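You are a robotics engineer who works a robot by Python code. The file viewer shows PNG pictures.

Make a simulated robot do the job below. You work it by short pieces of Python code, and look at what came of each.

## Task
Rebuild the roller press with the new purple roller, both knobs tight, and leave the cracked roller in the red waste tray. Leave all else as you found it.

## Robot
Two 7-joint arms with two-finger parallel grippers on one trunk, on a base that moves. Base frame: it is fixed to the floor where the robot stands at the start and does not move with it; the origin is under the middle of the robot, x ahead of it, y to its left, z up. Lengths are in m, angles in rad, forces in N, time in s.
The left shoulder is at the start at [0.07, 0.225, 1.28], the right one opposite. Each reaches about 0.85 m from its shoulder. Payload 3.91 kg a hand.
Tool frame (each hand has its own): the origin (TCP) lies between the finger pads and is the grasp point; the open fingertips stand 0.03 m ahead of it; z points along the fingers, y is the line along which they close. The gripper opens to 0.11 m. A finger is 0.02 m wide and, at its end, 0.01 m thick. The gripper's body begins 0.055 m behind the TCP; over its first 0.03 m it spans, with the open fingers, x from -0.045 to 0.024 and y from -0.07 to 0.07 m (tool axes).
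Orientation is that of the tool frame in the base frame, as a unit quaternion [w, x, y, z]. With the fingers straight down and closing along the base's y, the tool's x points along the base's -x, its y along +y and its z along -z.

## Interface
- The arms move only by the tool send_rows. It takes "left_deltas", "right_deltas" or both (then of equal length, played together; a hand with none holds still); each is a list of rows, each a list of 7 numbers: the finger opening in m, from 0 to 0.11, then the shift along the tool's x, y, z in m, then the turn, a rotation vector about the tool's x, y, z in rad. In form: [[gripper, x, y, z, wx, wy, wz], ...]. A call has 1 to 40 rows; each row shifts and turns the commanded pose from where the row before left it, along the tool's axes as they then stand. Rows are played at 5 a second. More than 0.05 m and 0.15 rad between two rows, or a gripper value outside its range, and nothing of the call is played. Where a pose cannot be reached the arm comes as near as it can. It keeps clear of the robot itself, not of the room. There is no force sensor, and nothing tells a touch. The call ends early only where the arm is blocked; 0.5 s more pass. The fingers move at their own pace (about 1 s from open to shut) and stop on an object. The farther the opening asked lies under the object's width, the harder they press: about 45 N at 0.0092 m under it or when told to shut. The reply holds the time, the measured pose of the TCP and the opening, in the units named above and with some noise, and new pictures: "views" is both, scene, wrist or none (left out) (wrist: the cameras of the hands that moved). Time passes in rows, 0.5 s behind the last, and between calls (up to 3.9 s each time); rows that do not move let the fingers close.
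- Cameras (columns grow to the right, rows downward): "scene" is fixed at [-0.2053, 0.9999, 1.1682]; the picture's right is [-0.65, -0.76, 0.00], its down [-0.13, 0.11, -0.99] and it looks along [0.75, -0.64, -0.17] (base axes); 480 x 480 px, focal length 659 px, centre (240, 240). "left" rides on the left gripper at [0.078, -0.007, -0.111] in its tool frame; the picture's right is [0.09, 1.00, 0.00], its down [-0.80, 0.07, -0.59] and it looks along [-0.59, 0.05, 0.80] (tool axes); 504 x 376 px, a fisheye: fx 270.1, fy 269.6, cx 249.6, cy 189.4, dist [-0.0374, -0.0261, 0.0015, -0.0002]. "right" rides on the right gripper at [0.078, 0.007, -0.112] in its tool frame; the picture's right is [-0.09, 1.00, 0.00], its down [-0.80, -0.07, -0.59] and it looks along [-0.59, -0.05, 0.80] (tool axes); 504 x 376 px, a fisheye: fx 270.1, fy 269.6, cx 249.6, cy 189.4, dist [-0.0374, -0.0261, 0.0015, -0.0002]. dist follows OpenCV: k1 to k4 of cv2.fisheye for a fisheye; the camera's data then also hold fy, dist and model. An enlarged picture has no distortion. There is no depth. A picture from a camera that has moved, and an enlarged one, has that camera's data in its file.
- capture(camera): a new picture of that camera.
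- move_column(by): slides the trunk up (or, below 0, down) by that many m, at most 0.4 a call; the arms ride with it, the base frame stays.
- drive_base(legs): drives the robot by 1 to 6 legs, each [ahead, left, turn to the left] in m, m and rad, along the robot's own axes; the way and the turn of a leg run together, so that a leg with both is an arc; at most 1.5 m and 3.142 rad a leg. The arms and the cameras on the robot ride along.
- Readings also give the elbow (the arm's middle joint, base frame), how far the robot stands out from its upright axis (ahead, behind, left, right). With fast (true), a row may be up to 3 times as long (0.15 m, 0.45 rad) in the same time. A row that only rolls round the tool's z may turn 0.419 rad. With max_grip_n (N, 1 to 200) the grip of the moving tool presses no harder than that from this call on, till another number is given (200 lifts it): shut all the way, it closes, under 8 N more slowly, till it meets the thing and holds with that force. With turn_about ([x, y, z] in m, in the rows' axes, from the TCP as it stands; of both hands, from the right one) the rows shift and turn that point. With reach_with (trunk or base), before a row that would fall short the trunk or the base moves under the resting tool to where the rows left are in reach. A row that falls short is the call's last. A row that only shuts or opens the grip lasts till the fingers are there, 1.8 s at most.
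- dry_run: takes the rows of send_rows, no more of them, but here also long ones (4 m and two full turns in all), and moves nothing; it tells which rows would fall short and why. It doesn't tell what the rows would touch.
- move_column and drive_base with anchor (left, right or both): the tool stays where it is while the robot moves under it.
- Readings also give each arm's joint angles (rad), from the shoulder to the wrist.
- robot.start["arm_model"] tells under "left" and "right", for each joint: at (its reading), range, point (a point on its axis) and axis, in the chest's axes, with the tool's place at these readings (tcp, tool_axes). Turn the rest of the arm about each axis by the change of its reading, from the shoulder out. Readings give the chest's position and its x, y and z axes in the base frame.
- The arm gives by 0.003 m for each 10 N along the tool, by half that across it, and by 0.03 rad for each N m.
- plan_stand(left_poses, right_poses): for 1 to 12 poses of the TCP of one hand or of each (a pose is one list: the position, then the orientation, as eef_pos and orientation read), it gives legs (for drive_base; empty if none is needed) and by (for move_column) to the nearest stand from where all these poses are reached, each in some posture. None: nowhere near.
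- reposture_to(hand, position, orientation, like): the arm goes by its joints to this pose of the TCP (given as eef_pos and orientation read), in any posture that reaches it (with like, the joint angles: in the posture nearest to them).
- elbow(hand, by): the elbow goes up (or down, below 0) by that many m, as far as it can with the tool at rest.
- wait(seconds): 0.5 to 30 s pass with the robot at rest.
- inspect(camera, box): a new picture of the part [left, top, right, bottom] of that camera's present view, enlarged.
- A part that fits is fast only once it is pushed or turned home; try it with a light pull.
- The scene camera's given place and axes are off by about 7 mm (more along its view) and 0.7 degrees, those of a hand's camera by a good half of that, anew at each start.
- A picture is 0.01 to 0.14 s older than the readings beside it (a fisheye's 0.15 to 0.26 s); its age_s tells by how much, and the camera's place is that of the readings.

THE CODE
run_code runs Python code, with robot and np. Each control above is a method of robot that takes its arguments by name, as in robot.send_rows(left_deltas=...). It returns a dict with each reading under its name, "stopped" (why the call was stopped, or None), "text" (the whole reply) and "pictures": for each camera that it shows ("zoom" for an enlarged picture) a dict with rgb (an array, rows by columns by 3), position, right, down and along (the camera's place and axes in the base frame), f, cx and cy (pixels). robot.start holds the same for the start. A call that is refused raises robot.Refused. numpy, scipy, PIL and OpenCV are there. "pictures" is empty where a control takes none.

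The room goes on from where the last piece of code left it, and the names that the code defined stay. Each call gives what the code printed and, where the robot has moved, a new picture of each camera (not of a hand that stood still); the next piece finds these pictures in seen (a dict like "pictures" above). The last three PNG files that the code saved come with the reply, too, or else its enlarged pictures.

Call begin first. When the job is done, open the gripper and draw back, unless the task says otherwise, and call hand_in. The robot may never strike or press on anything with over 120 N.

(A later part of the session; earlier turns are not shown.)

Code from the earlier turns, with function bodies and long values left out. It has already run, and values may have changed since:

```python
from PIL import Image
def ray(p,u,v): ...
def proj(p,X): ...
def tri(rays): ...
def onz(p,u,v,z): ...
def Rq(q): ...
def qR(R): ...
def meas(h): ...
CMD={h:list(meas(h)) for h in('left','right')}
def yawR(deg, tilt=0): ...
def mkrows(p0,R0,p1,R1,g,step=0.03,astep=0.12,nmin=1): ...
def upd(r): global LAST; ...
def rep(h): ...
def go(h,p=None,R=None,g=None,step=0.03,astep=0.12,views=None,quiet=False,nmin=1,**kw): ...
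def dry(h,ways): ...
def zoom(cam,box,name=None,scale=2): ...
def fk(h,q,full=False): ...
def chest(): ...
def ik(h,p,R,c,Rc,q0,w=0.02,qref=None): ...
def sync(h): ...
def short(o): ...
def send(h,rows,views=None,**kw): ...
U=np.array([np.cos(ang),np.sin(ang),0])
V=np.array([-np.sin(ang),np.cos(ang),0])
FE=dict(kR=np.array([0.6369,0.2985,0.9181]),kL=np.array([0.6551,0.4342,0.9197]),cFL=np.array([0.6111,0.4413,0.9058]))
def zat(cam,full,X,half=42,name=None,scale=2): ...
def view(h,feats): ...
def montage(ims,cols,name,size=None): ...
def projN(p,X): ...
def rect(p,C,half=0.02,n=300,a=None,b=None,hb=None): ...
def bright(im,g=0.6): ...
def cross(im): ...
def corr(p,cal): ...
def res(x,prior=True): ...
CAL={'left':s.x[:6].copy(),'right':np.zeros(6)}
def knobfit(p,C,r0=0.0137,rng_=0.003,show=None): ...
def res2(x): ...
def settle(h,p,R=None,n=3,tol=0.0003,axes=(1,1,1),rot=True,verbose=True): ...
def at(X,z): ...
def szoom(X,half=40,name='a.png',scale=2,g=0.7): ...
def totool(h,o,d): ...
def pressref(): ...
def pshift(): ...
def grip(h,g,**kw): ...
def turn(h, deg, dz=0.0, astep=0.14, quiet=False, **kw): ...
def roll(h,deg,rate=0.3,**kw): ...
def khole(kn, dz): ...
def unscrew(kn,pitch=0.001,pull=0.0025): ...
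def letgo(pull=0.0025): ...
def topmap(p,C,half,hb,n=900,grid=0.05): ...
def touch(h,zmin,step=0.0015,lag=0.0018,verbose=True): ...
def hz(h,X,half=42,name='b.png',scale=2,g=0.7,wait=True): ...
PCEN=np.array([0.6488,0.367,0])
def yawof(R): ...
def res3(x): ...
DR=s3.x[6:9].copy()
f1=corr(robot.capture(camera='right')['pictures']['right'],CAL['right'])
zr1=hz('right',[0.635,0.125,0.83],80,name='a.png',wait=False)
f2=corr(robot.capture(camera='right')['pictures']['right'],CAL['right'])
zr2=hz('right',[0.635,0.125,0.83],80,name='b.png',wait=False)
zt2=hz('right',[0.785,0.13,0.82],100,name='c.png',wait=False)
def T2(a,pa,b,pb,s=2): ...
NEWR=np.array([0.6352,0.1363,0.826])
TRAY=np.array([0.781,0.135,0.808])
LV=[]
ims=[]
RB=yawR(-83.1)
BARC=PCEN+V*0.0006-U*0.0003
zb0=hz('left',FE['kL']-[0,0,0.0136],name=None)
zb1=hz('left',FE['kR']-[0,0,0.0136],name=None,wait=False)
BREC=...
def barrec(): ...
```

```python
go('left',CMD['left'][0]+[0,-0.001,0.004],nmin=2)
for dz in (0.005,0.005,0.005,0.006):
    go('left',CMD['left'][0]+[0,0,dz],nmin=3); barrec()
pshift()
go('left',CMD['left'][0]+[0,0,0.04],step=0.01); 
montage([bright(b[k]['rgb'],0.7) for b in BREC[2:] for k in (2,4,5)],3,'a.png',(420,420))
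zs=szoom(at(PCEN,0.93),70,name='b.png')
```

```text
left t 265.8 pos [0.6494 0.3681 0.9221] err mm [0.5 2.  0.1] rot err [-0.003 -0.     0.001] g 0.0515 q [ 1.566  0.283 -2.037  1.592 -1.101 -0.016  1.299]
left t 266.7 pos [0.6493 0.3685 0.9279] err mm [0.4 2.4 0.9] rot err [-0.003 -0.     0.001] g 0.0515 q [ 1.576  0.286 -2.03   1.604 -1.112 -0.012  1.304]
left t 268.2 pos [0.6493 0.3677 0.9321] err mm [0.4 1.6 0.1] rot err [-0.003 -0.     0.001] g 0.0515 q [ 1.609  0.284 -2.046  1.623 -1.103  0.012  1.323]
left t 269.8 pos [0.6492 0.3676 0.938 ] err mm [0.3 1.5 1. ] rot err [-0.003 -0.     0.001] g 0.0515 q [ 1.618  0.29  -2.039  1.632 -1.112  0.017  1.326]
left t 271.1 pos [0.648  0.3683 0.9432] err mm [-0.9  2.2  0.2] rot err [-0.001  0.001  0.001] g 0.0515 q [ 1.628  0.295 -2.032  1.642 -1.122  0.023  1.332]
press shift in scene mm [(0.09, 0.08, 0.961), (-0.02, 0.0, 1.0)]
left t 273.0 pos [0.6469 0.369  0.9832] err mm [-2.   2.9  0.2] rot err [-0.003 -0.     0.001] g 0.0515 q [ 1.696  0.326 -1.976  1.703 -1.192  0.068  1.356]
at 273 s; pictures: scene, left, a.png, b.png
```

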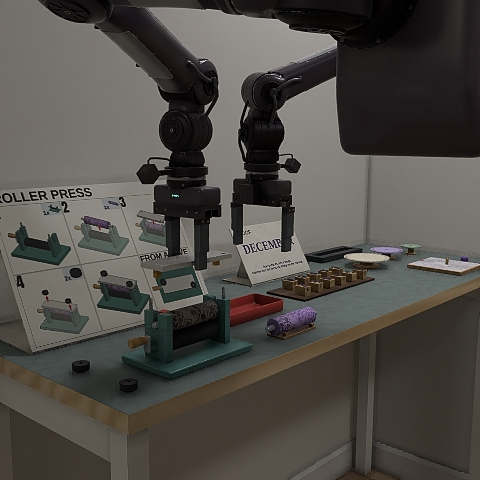

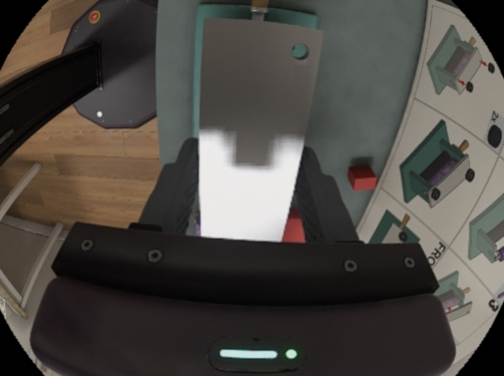

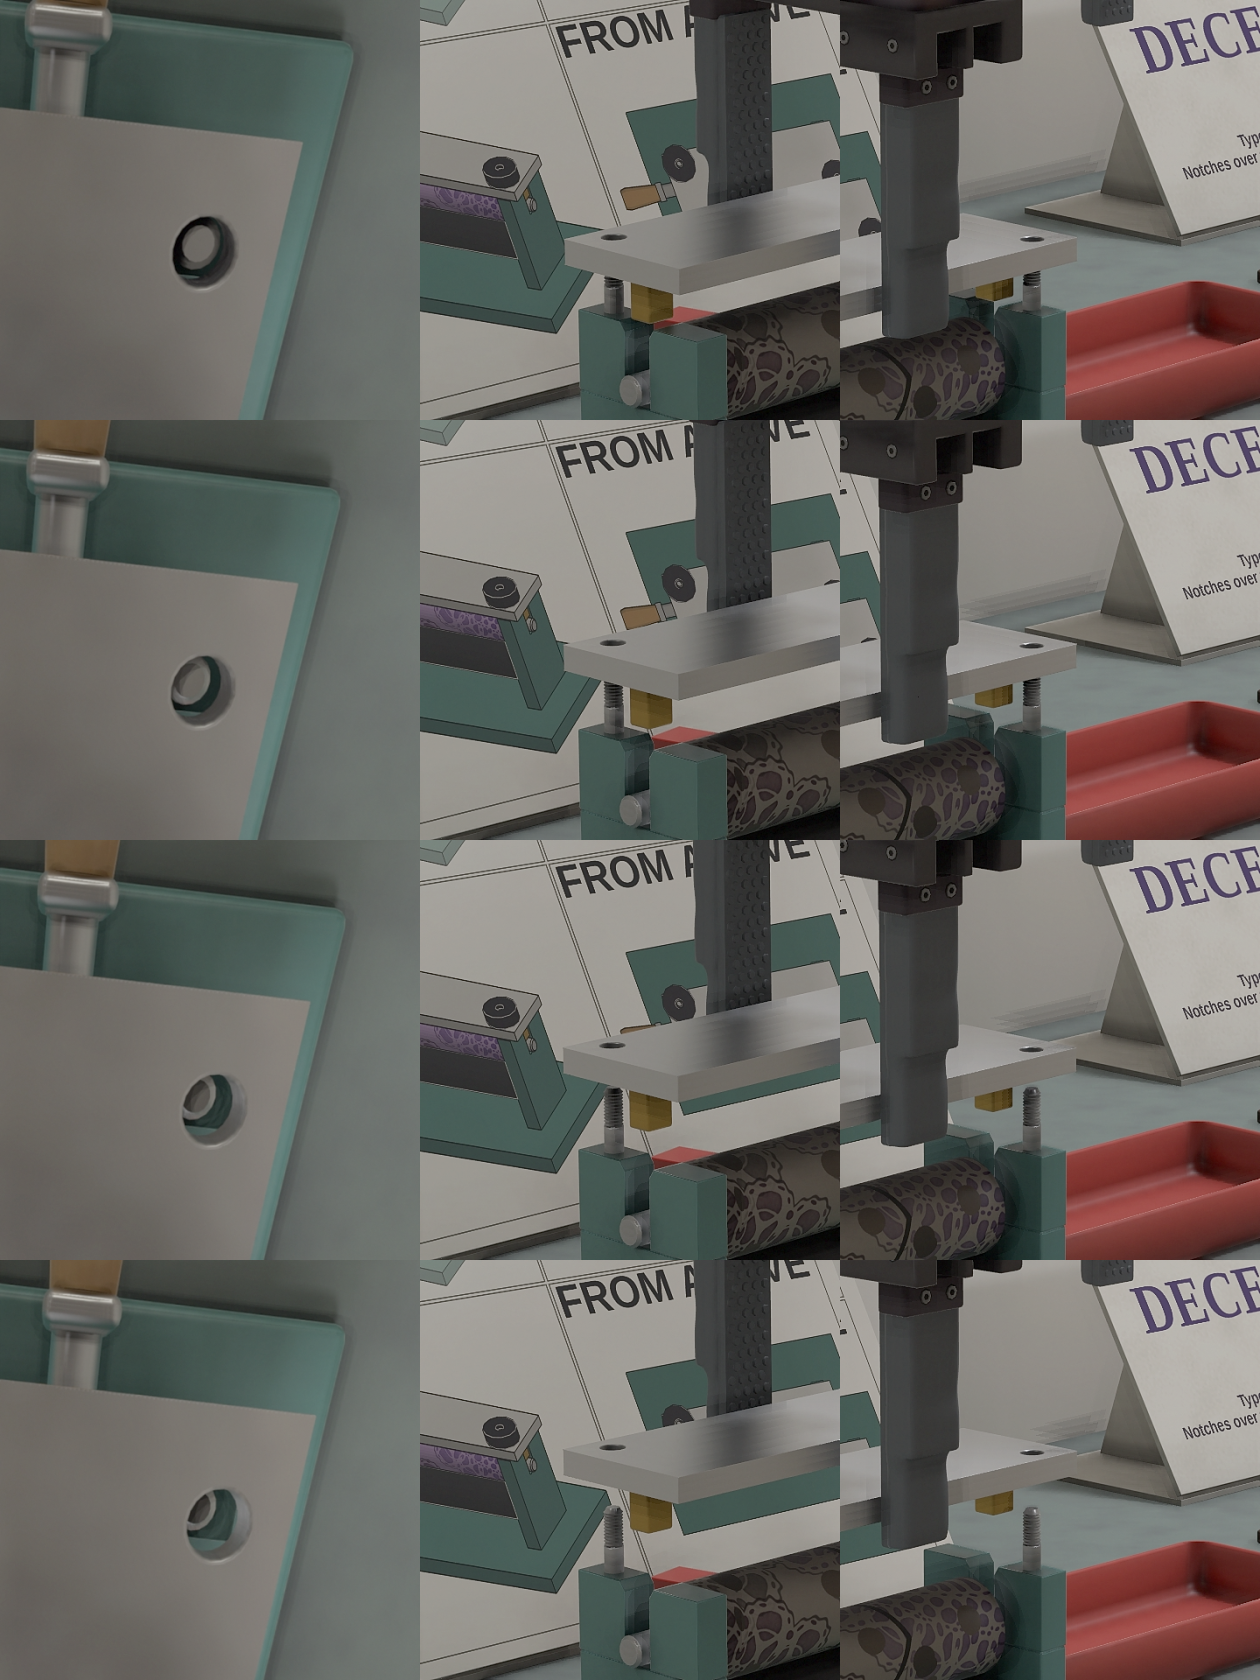

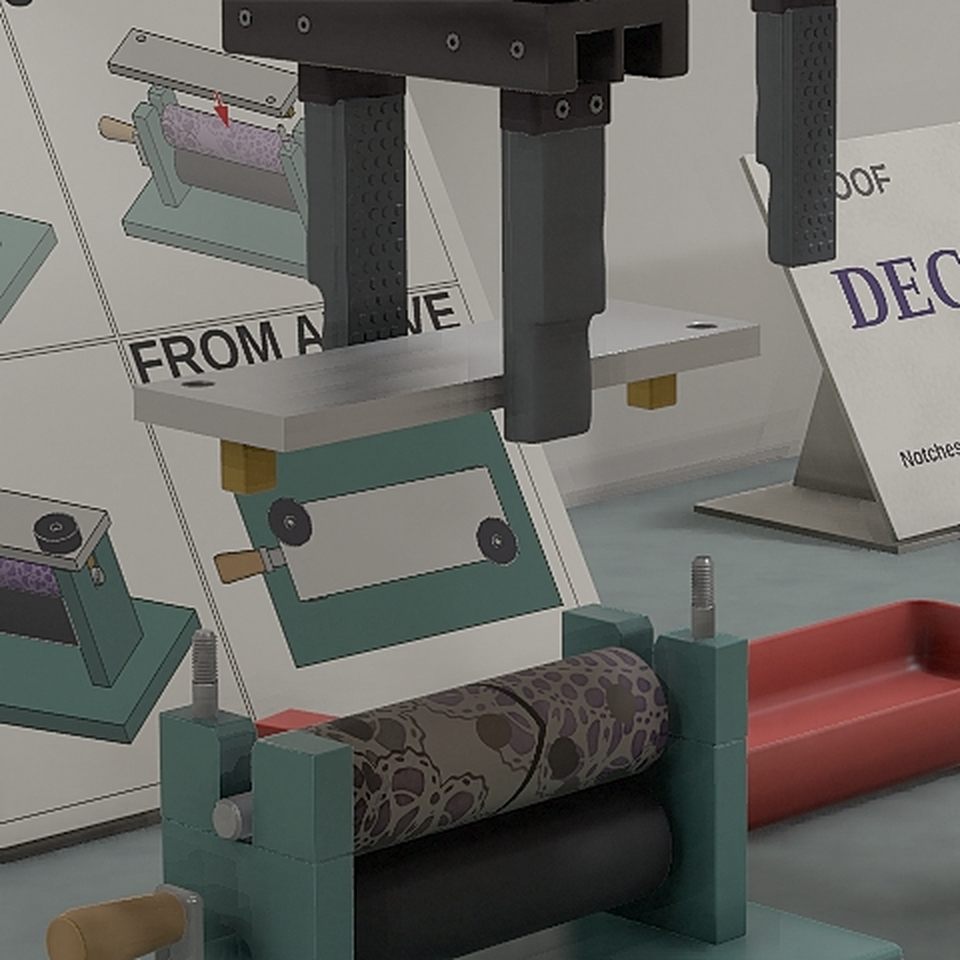

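```python
go('left',[0.69,0.565,0.99],step=0.015)
RR=yawR(-263.1)
OV=[]
for p_ in (at(PCEN,1.0)-V*0.012,at(PCEN,0.97)+V*0.02):
    go('right',p_,RR); upd(robot.wait(seconds=0.5))
    OV.append([hz('right',at(PCEN,0.885)+V*s_*0.06,50,name=None,wait=False) for s_ in (1,0,-1)]+[meas('right')])
PC_R=at(PCEN,0)+DR*[1,1,0]
ims=[]
for zz in (0.896,0.878):
  for o in OV:
    for k,s_ in ((0,1),(2,-1)): ims.append(cross(bright(rect(o[k],at(PC_R,zz)+V*s_*0.066,0.03,400),0.65)))
montage(ims,4,'a.png')
```

```text
left t 277.0 pos [0.688  0.5662 0.9896] err mm [-2.   1.2 -0.4] rot err [-0.003  0.003  0.001] g 0.0515 q [ 1.798  0.714 -2.133  1.599 -1.152  0.159  0.862]
right t 279.1 pos [0.6479 0.3552 0.9991] err mm [-2.4  0.1 -0.9] rot err [-0.004  0.001 -0.002] g 0.1102 q [ 1.691  0.073 -1.909  1.527 -1.25   0.133  1.464]
right t 280.5 pos [0.6423 0.3849 0.9693] err mm [-4.  -1.9 -0.7] rot err [-0.001 -0.001 -0.002] g 0.1102 q [ 1.623 -0.037 -1.937  1.4   -1.215  0.108  1.459]
at 281 s; pictures: scene, right, left, a.png
```

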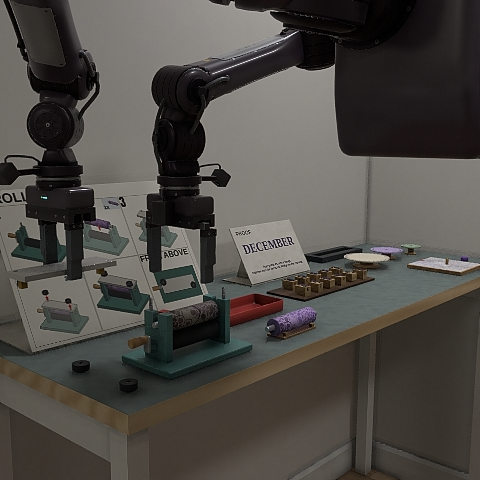

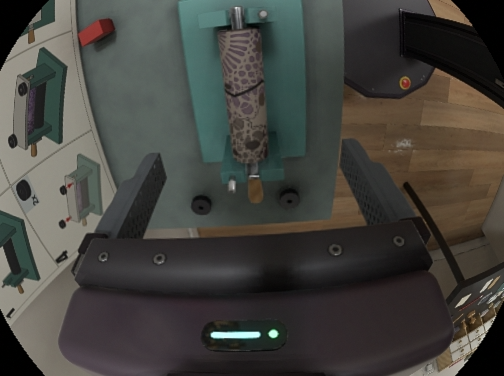

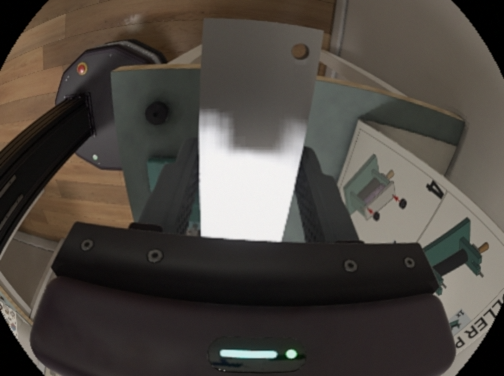

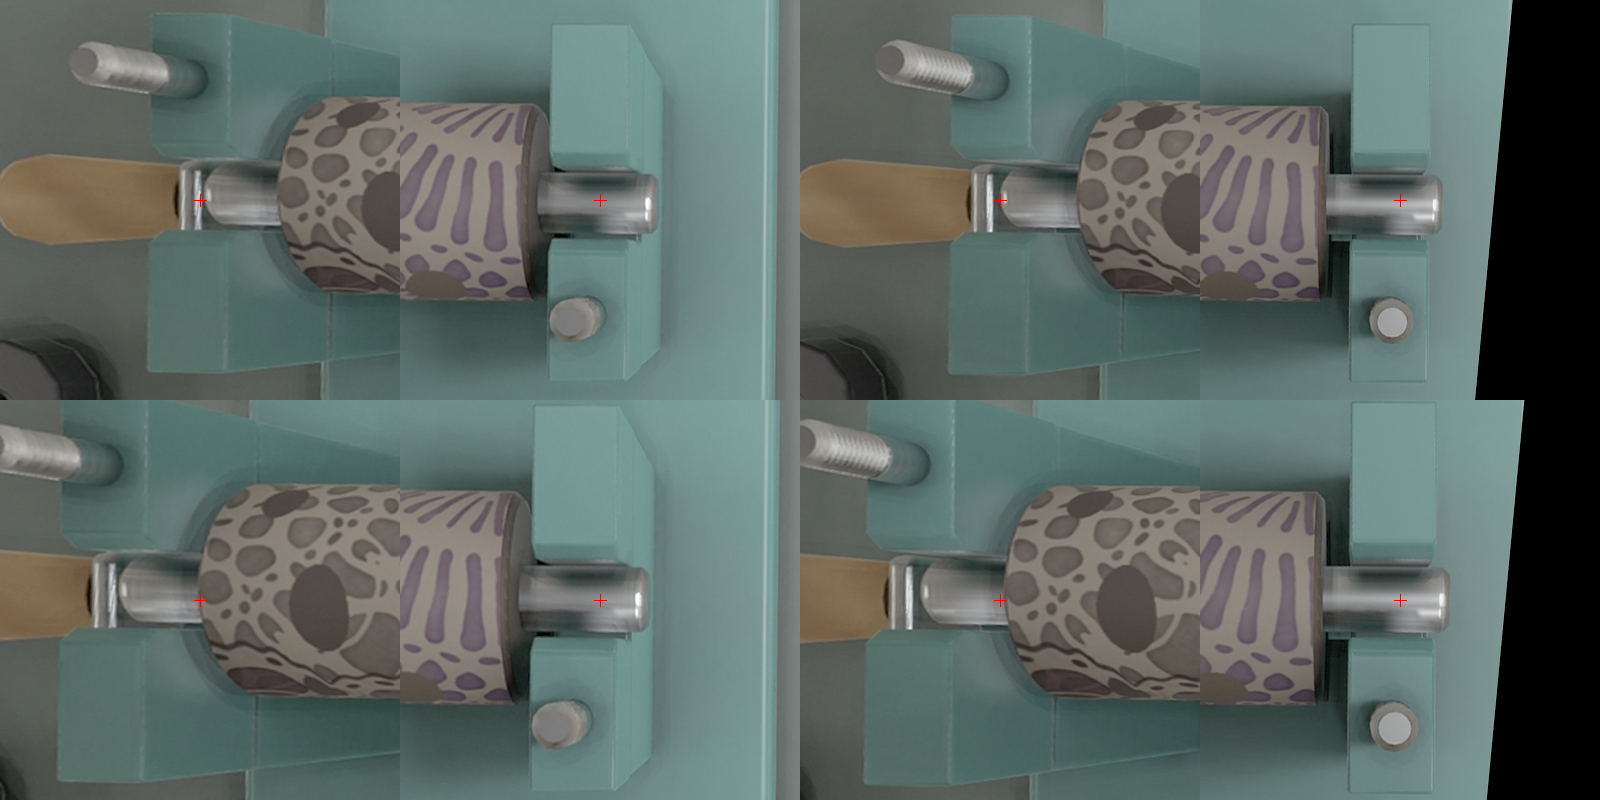

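```python
RR=yawR(-263.3); RC=np.array([0.649,0.3669,0])
PR0=pressref()
go('right',at(RC,0.93)+[0.002,0.0008,0],RR,g=0.055,step=0.015)
go('right',at(RC,0.893)+[0.002,0.0008,0],RR,step=0.01)
settle('right',at(RC,0.892),None,n=2,tol=0.0006)
zs=szoom(at(PCEN,0.885),55); z=hz('right',at(RC,0.885)-V*0.03,90)
```

```text
right t 282.1 pos [0.6495 0.3674 0.9292] err mm [-1.5 -0.3 -0.8] rot err [-0.003  0.003  0.002] g 0.055 q [ 1.553 -0.007 -1.991  1.377 -1.155  0.059  1.41 ]
right t 283.5 pos [0.6484 0.3671 0.8922] err mm [-2.6 -0.6 -0.8] rot err [-0.003  0.003  0.005] g 0.055 q [ 1.51  -0.042 -2.058  1.316 -1.087  0.054  1.396]
settled [0.6504 0.3663 0.8923] off mm [ 1.4 -0.6  0.3] cmd off [3.1 0.4 0.8] rot None g 0.055
at 285 s; pictures: scene, right, a.png, b.png
```

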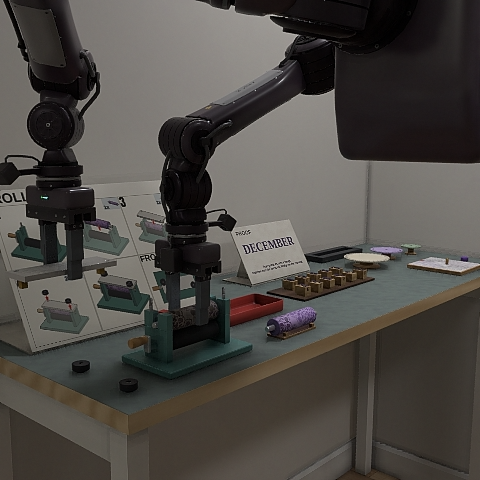

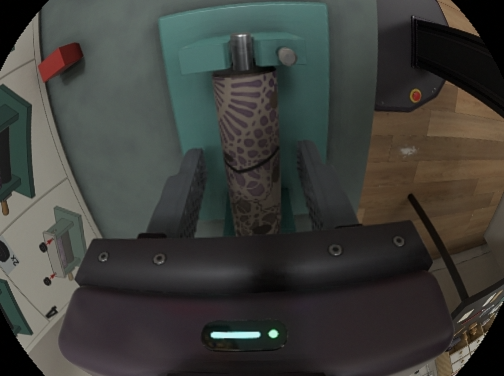

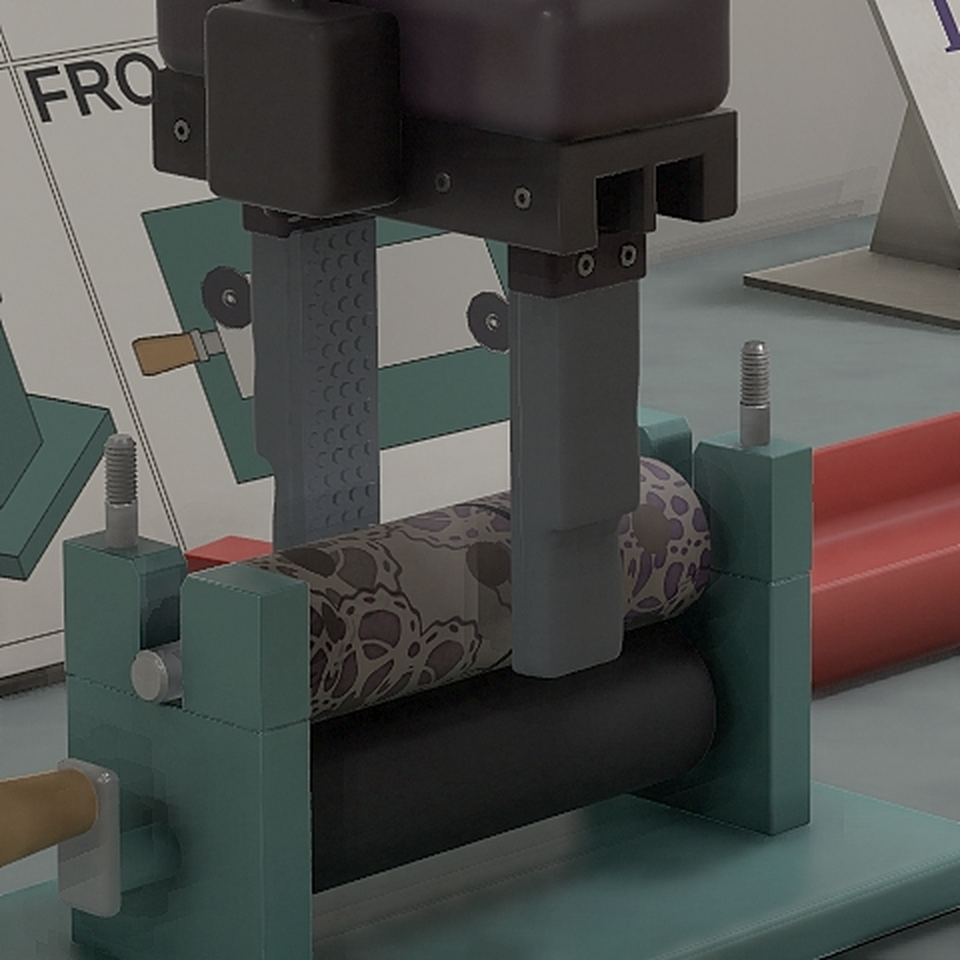

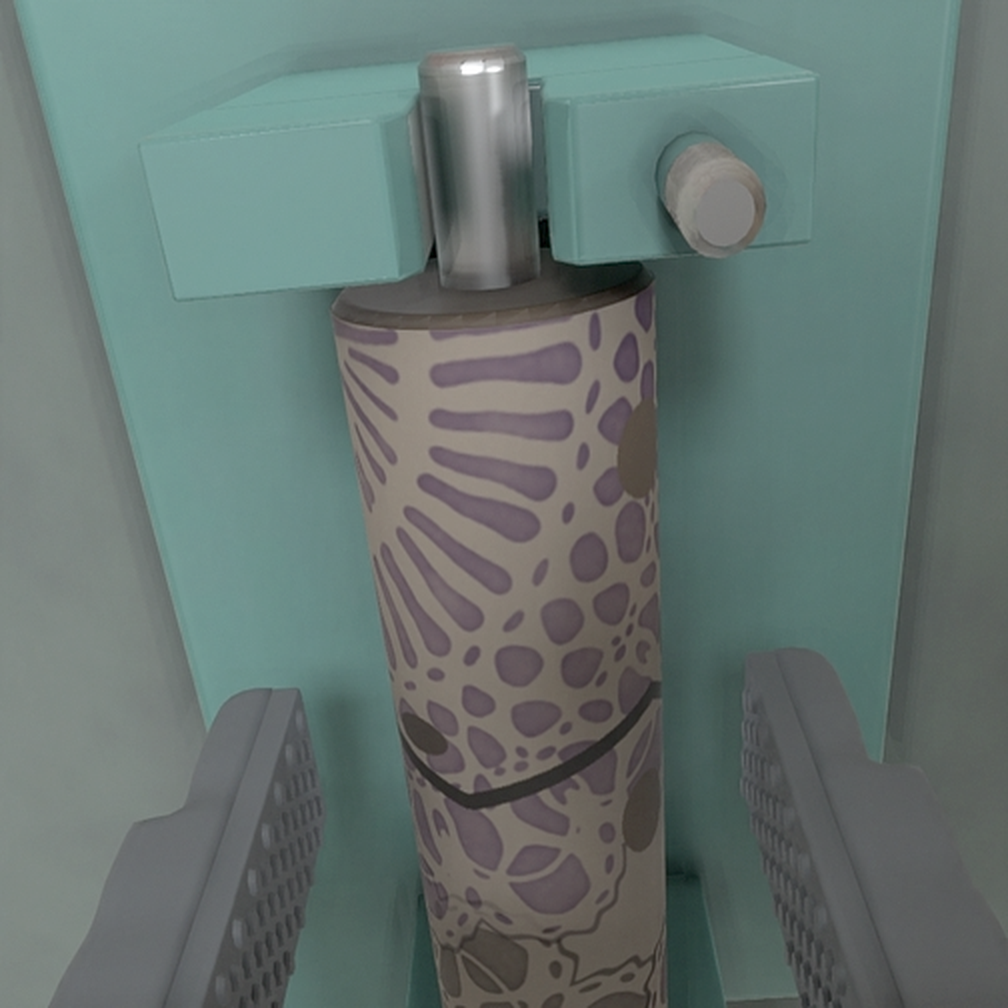

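```python
go('right',CMD['right'][0]+[-0.001,0,0],nmin=2,quiet=True)
grip('right',0.0,max_grip_n=12); rep('right'); grip('right',0.0,max_grip_n=25); 
RBOX=[195,10,305,120]
RREC=[]
def rrec():
    upd(robot.wait(seconds=0.5)); z=corr(zoom('right',RBOX),CAL['right'])
    d=(meas('right'),list(CMD['right']),z,szoom(at(PCEN,0.895)+V*0.066,name=None),szoom(at(PCEN,0.895)-V*0.066,name=None)); rep('right'); return d
RREC.append(rrec()); pshift()
for dz in (0.008,0.008,0.009,0.01):
    go('right',CMD['right'][0]+[0,0,dz],step=0.003,quiet=True); RREC.append(rrec())
pshift()
go('right',at(CMD['right'][0],0.975),step=0.012)
montage([bright(b[k]['rgb'],0.7) for k in (2,3,4) for b in RREC],5,'a.png',(380,380))
```

```text
right t 287.7 pos [0.6487 0.3678 0.8925] err mm [-2.4  0.5 -0.3] rot err [-0.001 -0.001  0.003] g 0.0313 q [ 1.508 -0.037 -2.056  1.321 -1.084  0.047  1.398]
right t 288.5 pos [0.6487 0.368  0.8924] err mm [-2.4  0.7 -0.4] rot err [-0.003 -0.     0.003] g 0.0309 q [ 1.508 -0.042 -2.056  1.314 -1.087  0.051  1.395]
press shift in scene mm [(0.19, 0.14, 0.93), (-0.0, 0.03, 0.996)]
right t 289.9 pos [0.6493 0.3663 0.9004] err mm [-1.8 -1.  -0.4] rot err [-0.003 -0.     0.003] g 0.0309 q [ 1.522 -0.031 -2.044  1.337 -1.1    0.051  1.403]
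right t 291.3 pos [0.6493 0.3675 0.9075] err mm [-1.8  0.2 -1.3] rot err [-0.001  0.001  0.003] g 0.0309 q [ 1.534 -0.024 -2.032  1.347 -1.112  0.059  1.407]
right t 293.1 pos [0.6496 0.3675 0.9182] err mm [-1.5  0.2  0.4] rot err [-0.003 -0.     0.003] g 0.0309 q [ 1.552 -0.017 -2.016  1.368 -1.129  0.061  1.415]
right t 294.8 pos [0.6489 0.3672 0.9271] err mm [-2.2 -0.1 -0.7] rot err [-0.003 -0.     0.003] g 0.0309 q [ 1.569 -0.007 -2.002  1.388 -1.145  0.068  1.422]
press shift in scene mm [(0.11, 0.07, 0.941), (-0.0, 0.03, 0.997)]
right t 296.0 pos [0.6463 0.3672 0.9751] err mm [-4.8 -0.1  0.1] rot err [-0.003 -0.     0.003] g 0.0309 q [ 1.646  0.021 -1.943  1.459 -1.21   0.11   1.456]
at 296 s; pictures: scene, right, a.png
```

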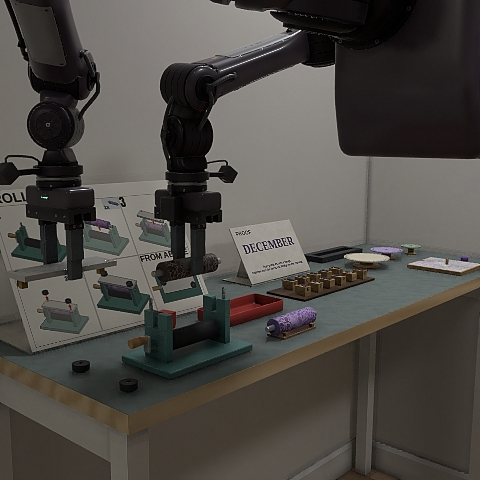

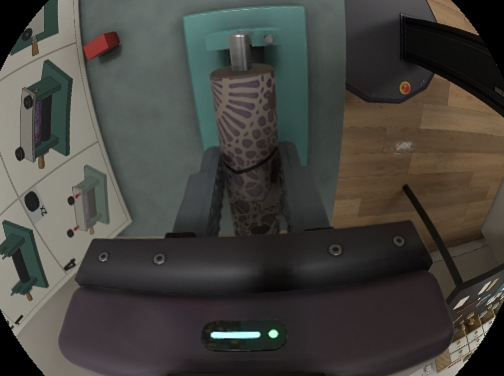

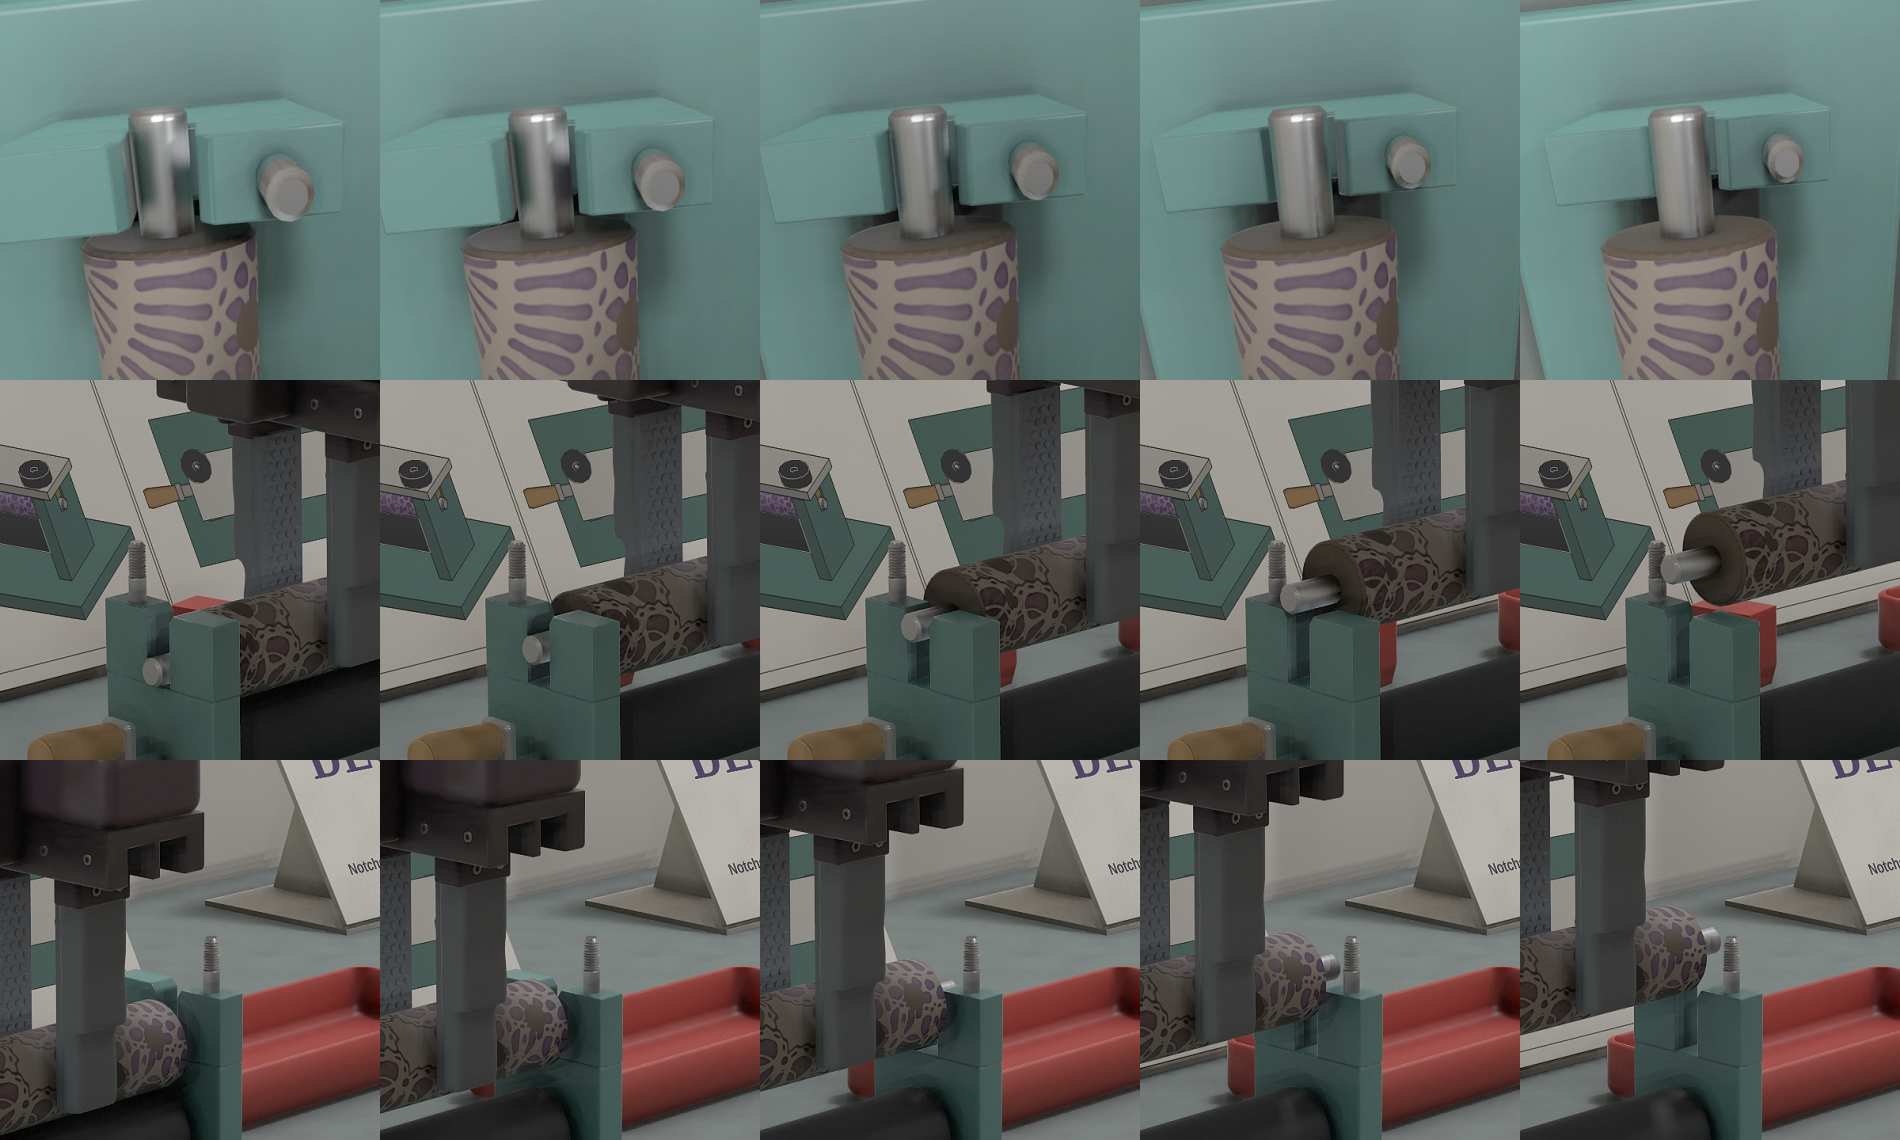

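```python
RT=yawR(-263.6)
go('right',[0.72,0.17,0.975],RT,step=0.025,quiet=True)
go('right',at(TRAY,0.95)+[0.002,0,0],RT,step=0.02)
go('right',at(TRAY,0.868)+[0.002,0,0],RT,step=0.015)
z=hz('right',at(TRAY,0.83)-V*0.02,130); zs=szoom(at(TRAY,0.86),65)
```

```text
right t 299.8 pos [0.7823 0.1332 0.9491] err mm [-0.7 -1.8 -0.9] rot err [-0.001  0.001  0.001] g 0.0309 q [ 1.695  0.503 -2.169  1.375 -1.054  0.202  0.913]
right t 301.6 pos [0.7828 0.1336 0.8668] err mm [-0.2 -1.4 -1.2] rot err [ 0.    -0.     0.001] g 0.0309 q [ 1.506  0.426 -2.19   1.199 -0.935  0.159  0.866]
at 302 s; pictures: scene, right, b.png, a.png
```

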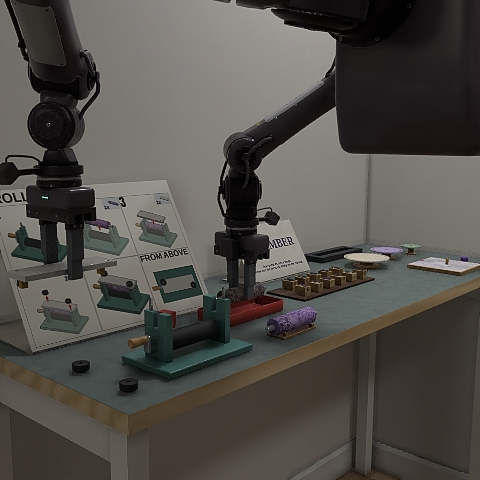

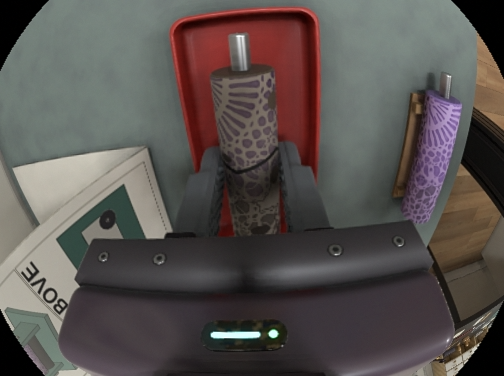

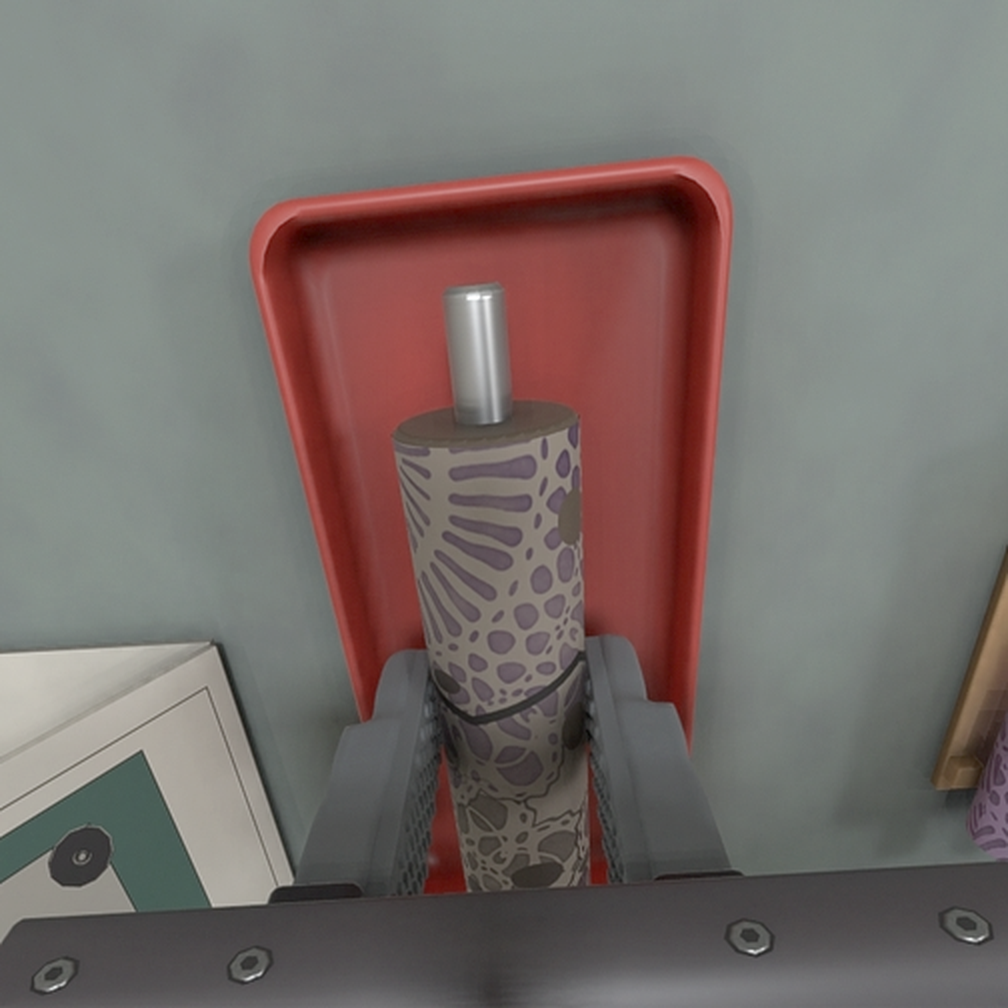

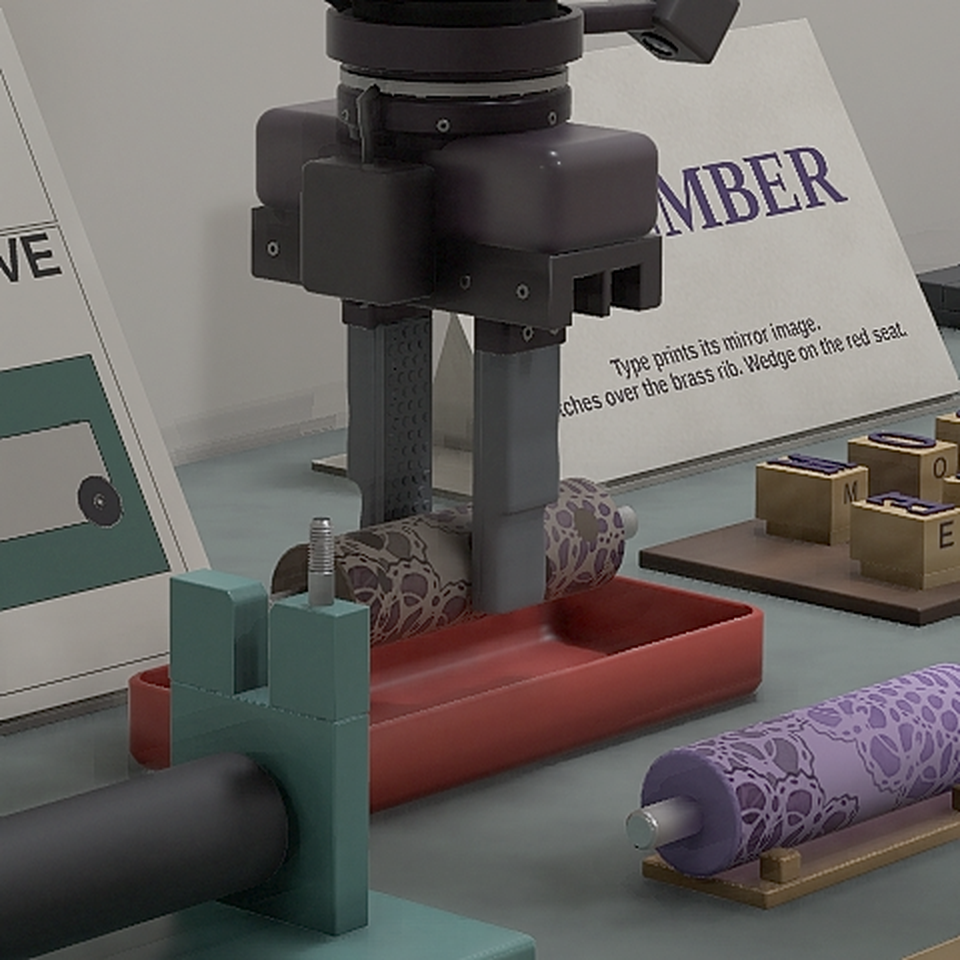

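```python
go('right',at(TRAY,0.846)+[0.001,0.001,0],RT,step=0.008)
t_=touch('right',0.828,lag=0.0015); rep('right')
z=hz('right',at(TRAY,0.83)-V*0.02,130); zs=szoom(at(TRAY,0.84),55)
```

```text
right t 303.7 pos [0.779  0.1353 0.8455] err mm [-3.  -0.7 -0.5] rot err [-0.001  0.001  0.001] g 0.0309 q [ 1.454  0.398 -2.194  1.145 -0.906  0.152  0.853]
touch [(0.8445, 0.8449), (0.843, 0.8433), (0.8415, 0.8414), (0.84, 0.8413), (0.8385, 0.8413)]
right t 306.9 pos [0.7797 0.1364 0.8413] err mm [-2.3  0.4  2.8] rot err [-0.003 -0.     0.001] g 0.0309 q [ 1.44   0.386 -2.194  1.119 -0.904  0.159  0.846]
at 307 s; pictures: scene, right, b.png, a.png
```

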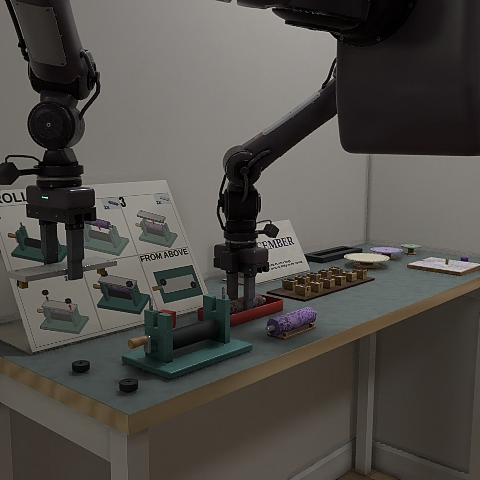

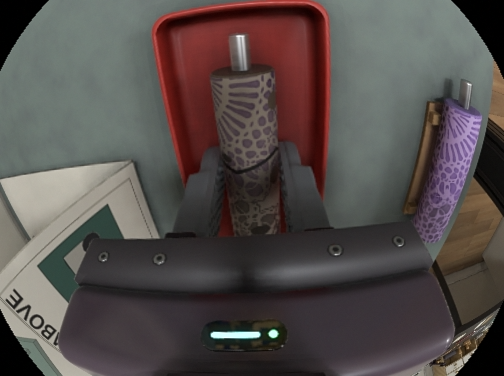

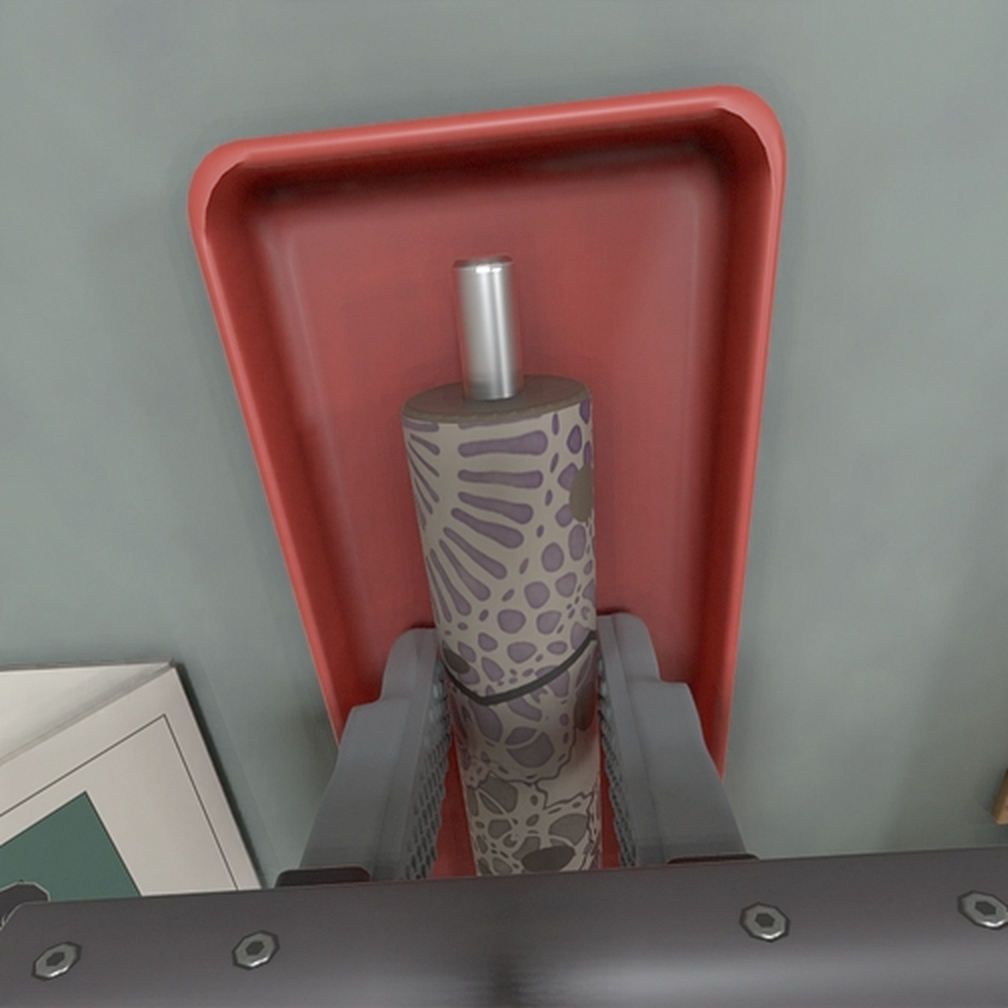

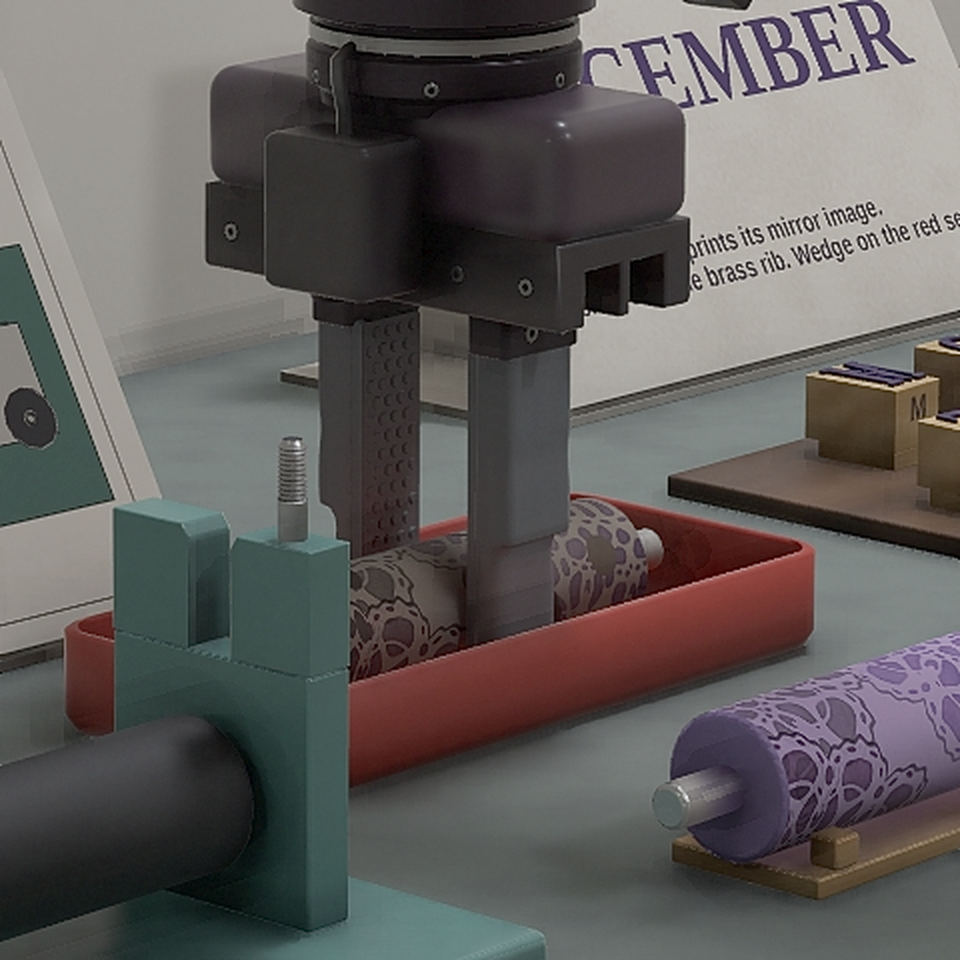

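```python
go('right',CMD['right'][0]-[0,0,0.0008])
zt=meas('right')[0][2]
if zt-CMD['right'][0][2]>0.003:
    go('right',at(CMD['right'][0],zt-0.0002),nmin=2,quiet=True)
    grip('right',0.042); upd(robot.wait(seconds=0.5))
    go('right',at(CMD['right'][0],0.93),step=0.015)
    z=hz('right',at(TRAY,0.83),130,name='c.png')
    RN=yawR(-263.6)
    go('right',at(NEWR,0.93)+[0.002,0.001,0],RN,g=0.055)
    go('right',at(NEWR,0.89)+[0.002,0.001,0],RN,step=0.015)
    z=hz('right',NEWR,110)
    Image.fromarray(cross(bright(rect(z,NEWR,0.1,1000,hb=0.035),0.7))).save('a.png')
```

```text
right t 307.7 pos [0.7798 0.1365 0.8413] err mm [-2.2  0.5  3.6] rot err [-0.003 -0.     0.001] g 0.0309 q [ 1.44   0.386 -2.194  1.117 -0.904  0.161  0.846]
right t 311.4 pos [0.7791 0.1356 0.9298] err mm [-2.9 -0.4 -0.2] rot err [-0.001  0.001 -0.001] g 0.0421 q [ 1.655  0.482 -2.182  1.346 -1.023  0.188  0.915]
right t 313.4 pos [0.6347 0.1349 0.9292] err mm [-2.5 -2.4 -0.8] rot err [ 0.001 -0.001  0.004] g 0.0552 q [ 1.653  0.719 -2.143  1.93  -1.058 -0.12   1.182]
right t 314.5 pos [0.634  0.136  0.8893] err mm [-3.2 -1.3 -0.7] rot err [-0.     0.003  0.001] g 0.0552 q [ 1.56   0.675 -2.178  1.843 -0.974 -0.166  1.136]
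at 315 s; pictures: scene, right, c.png, b.png, a.png
```

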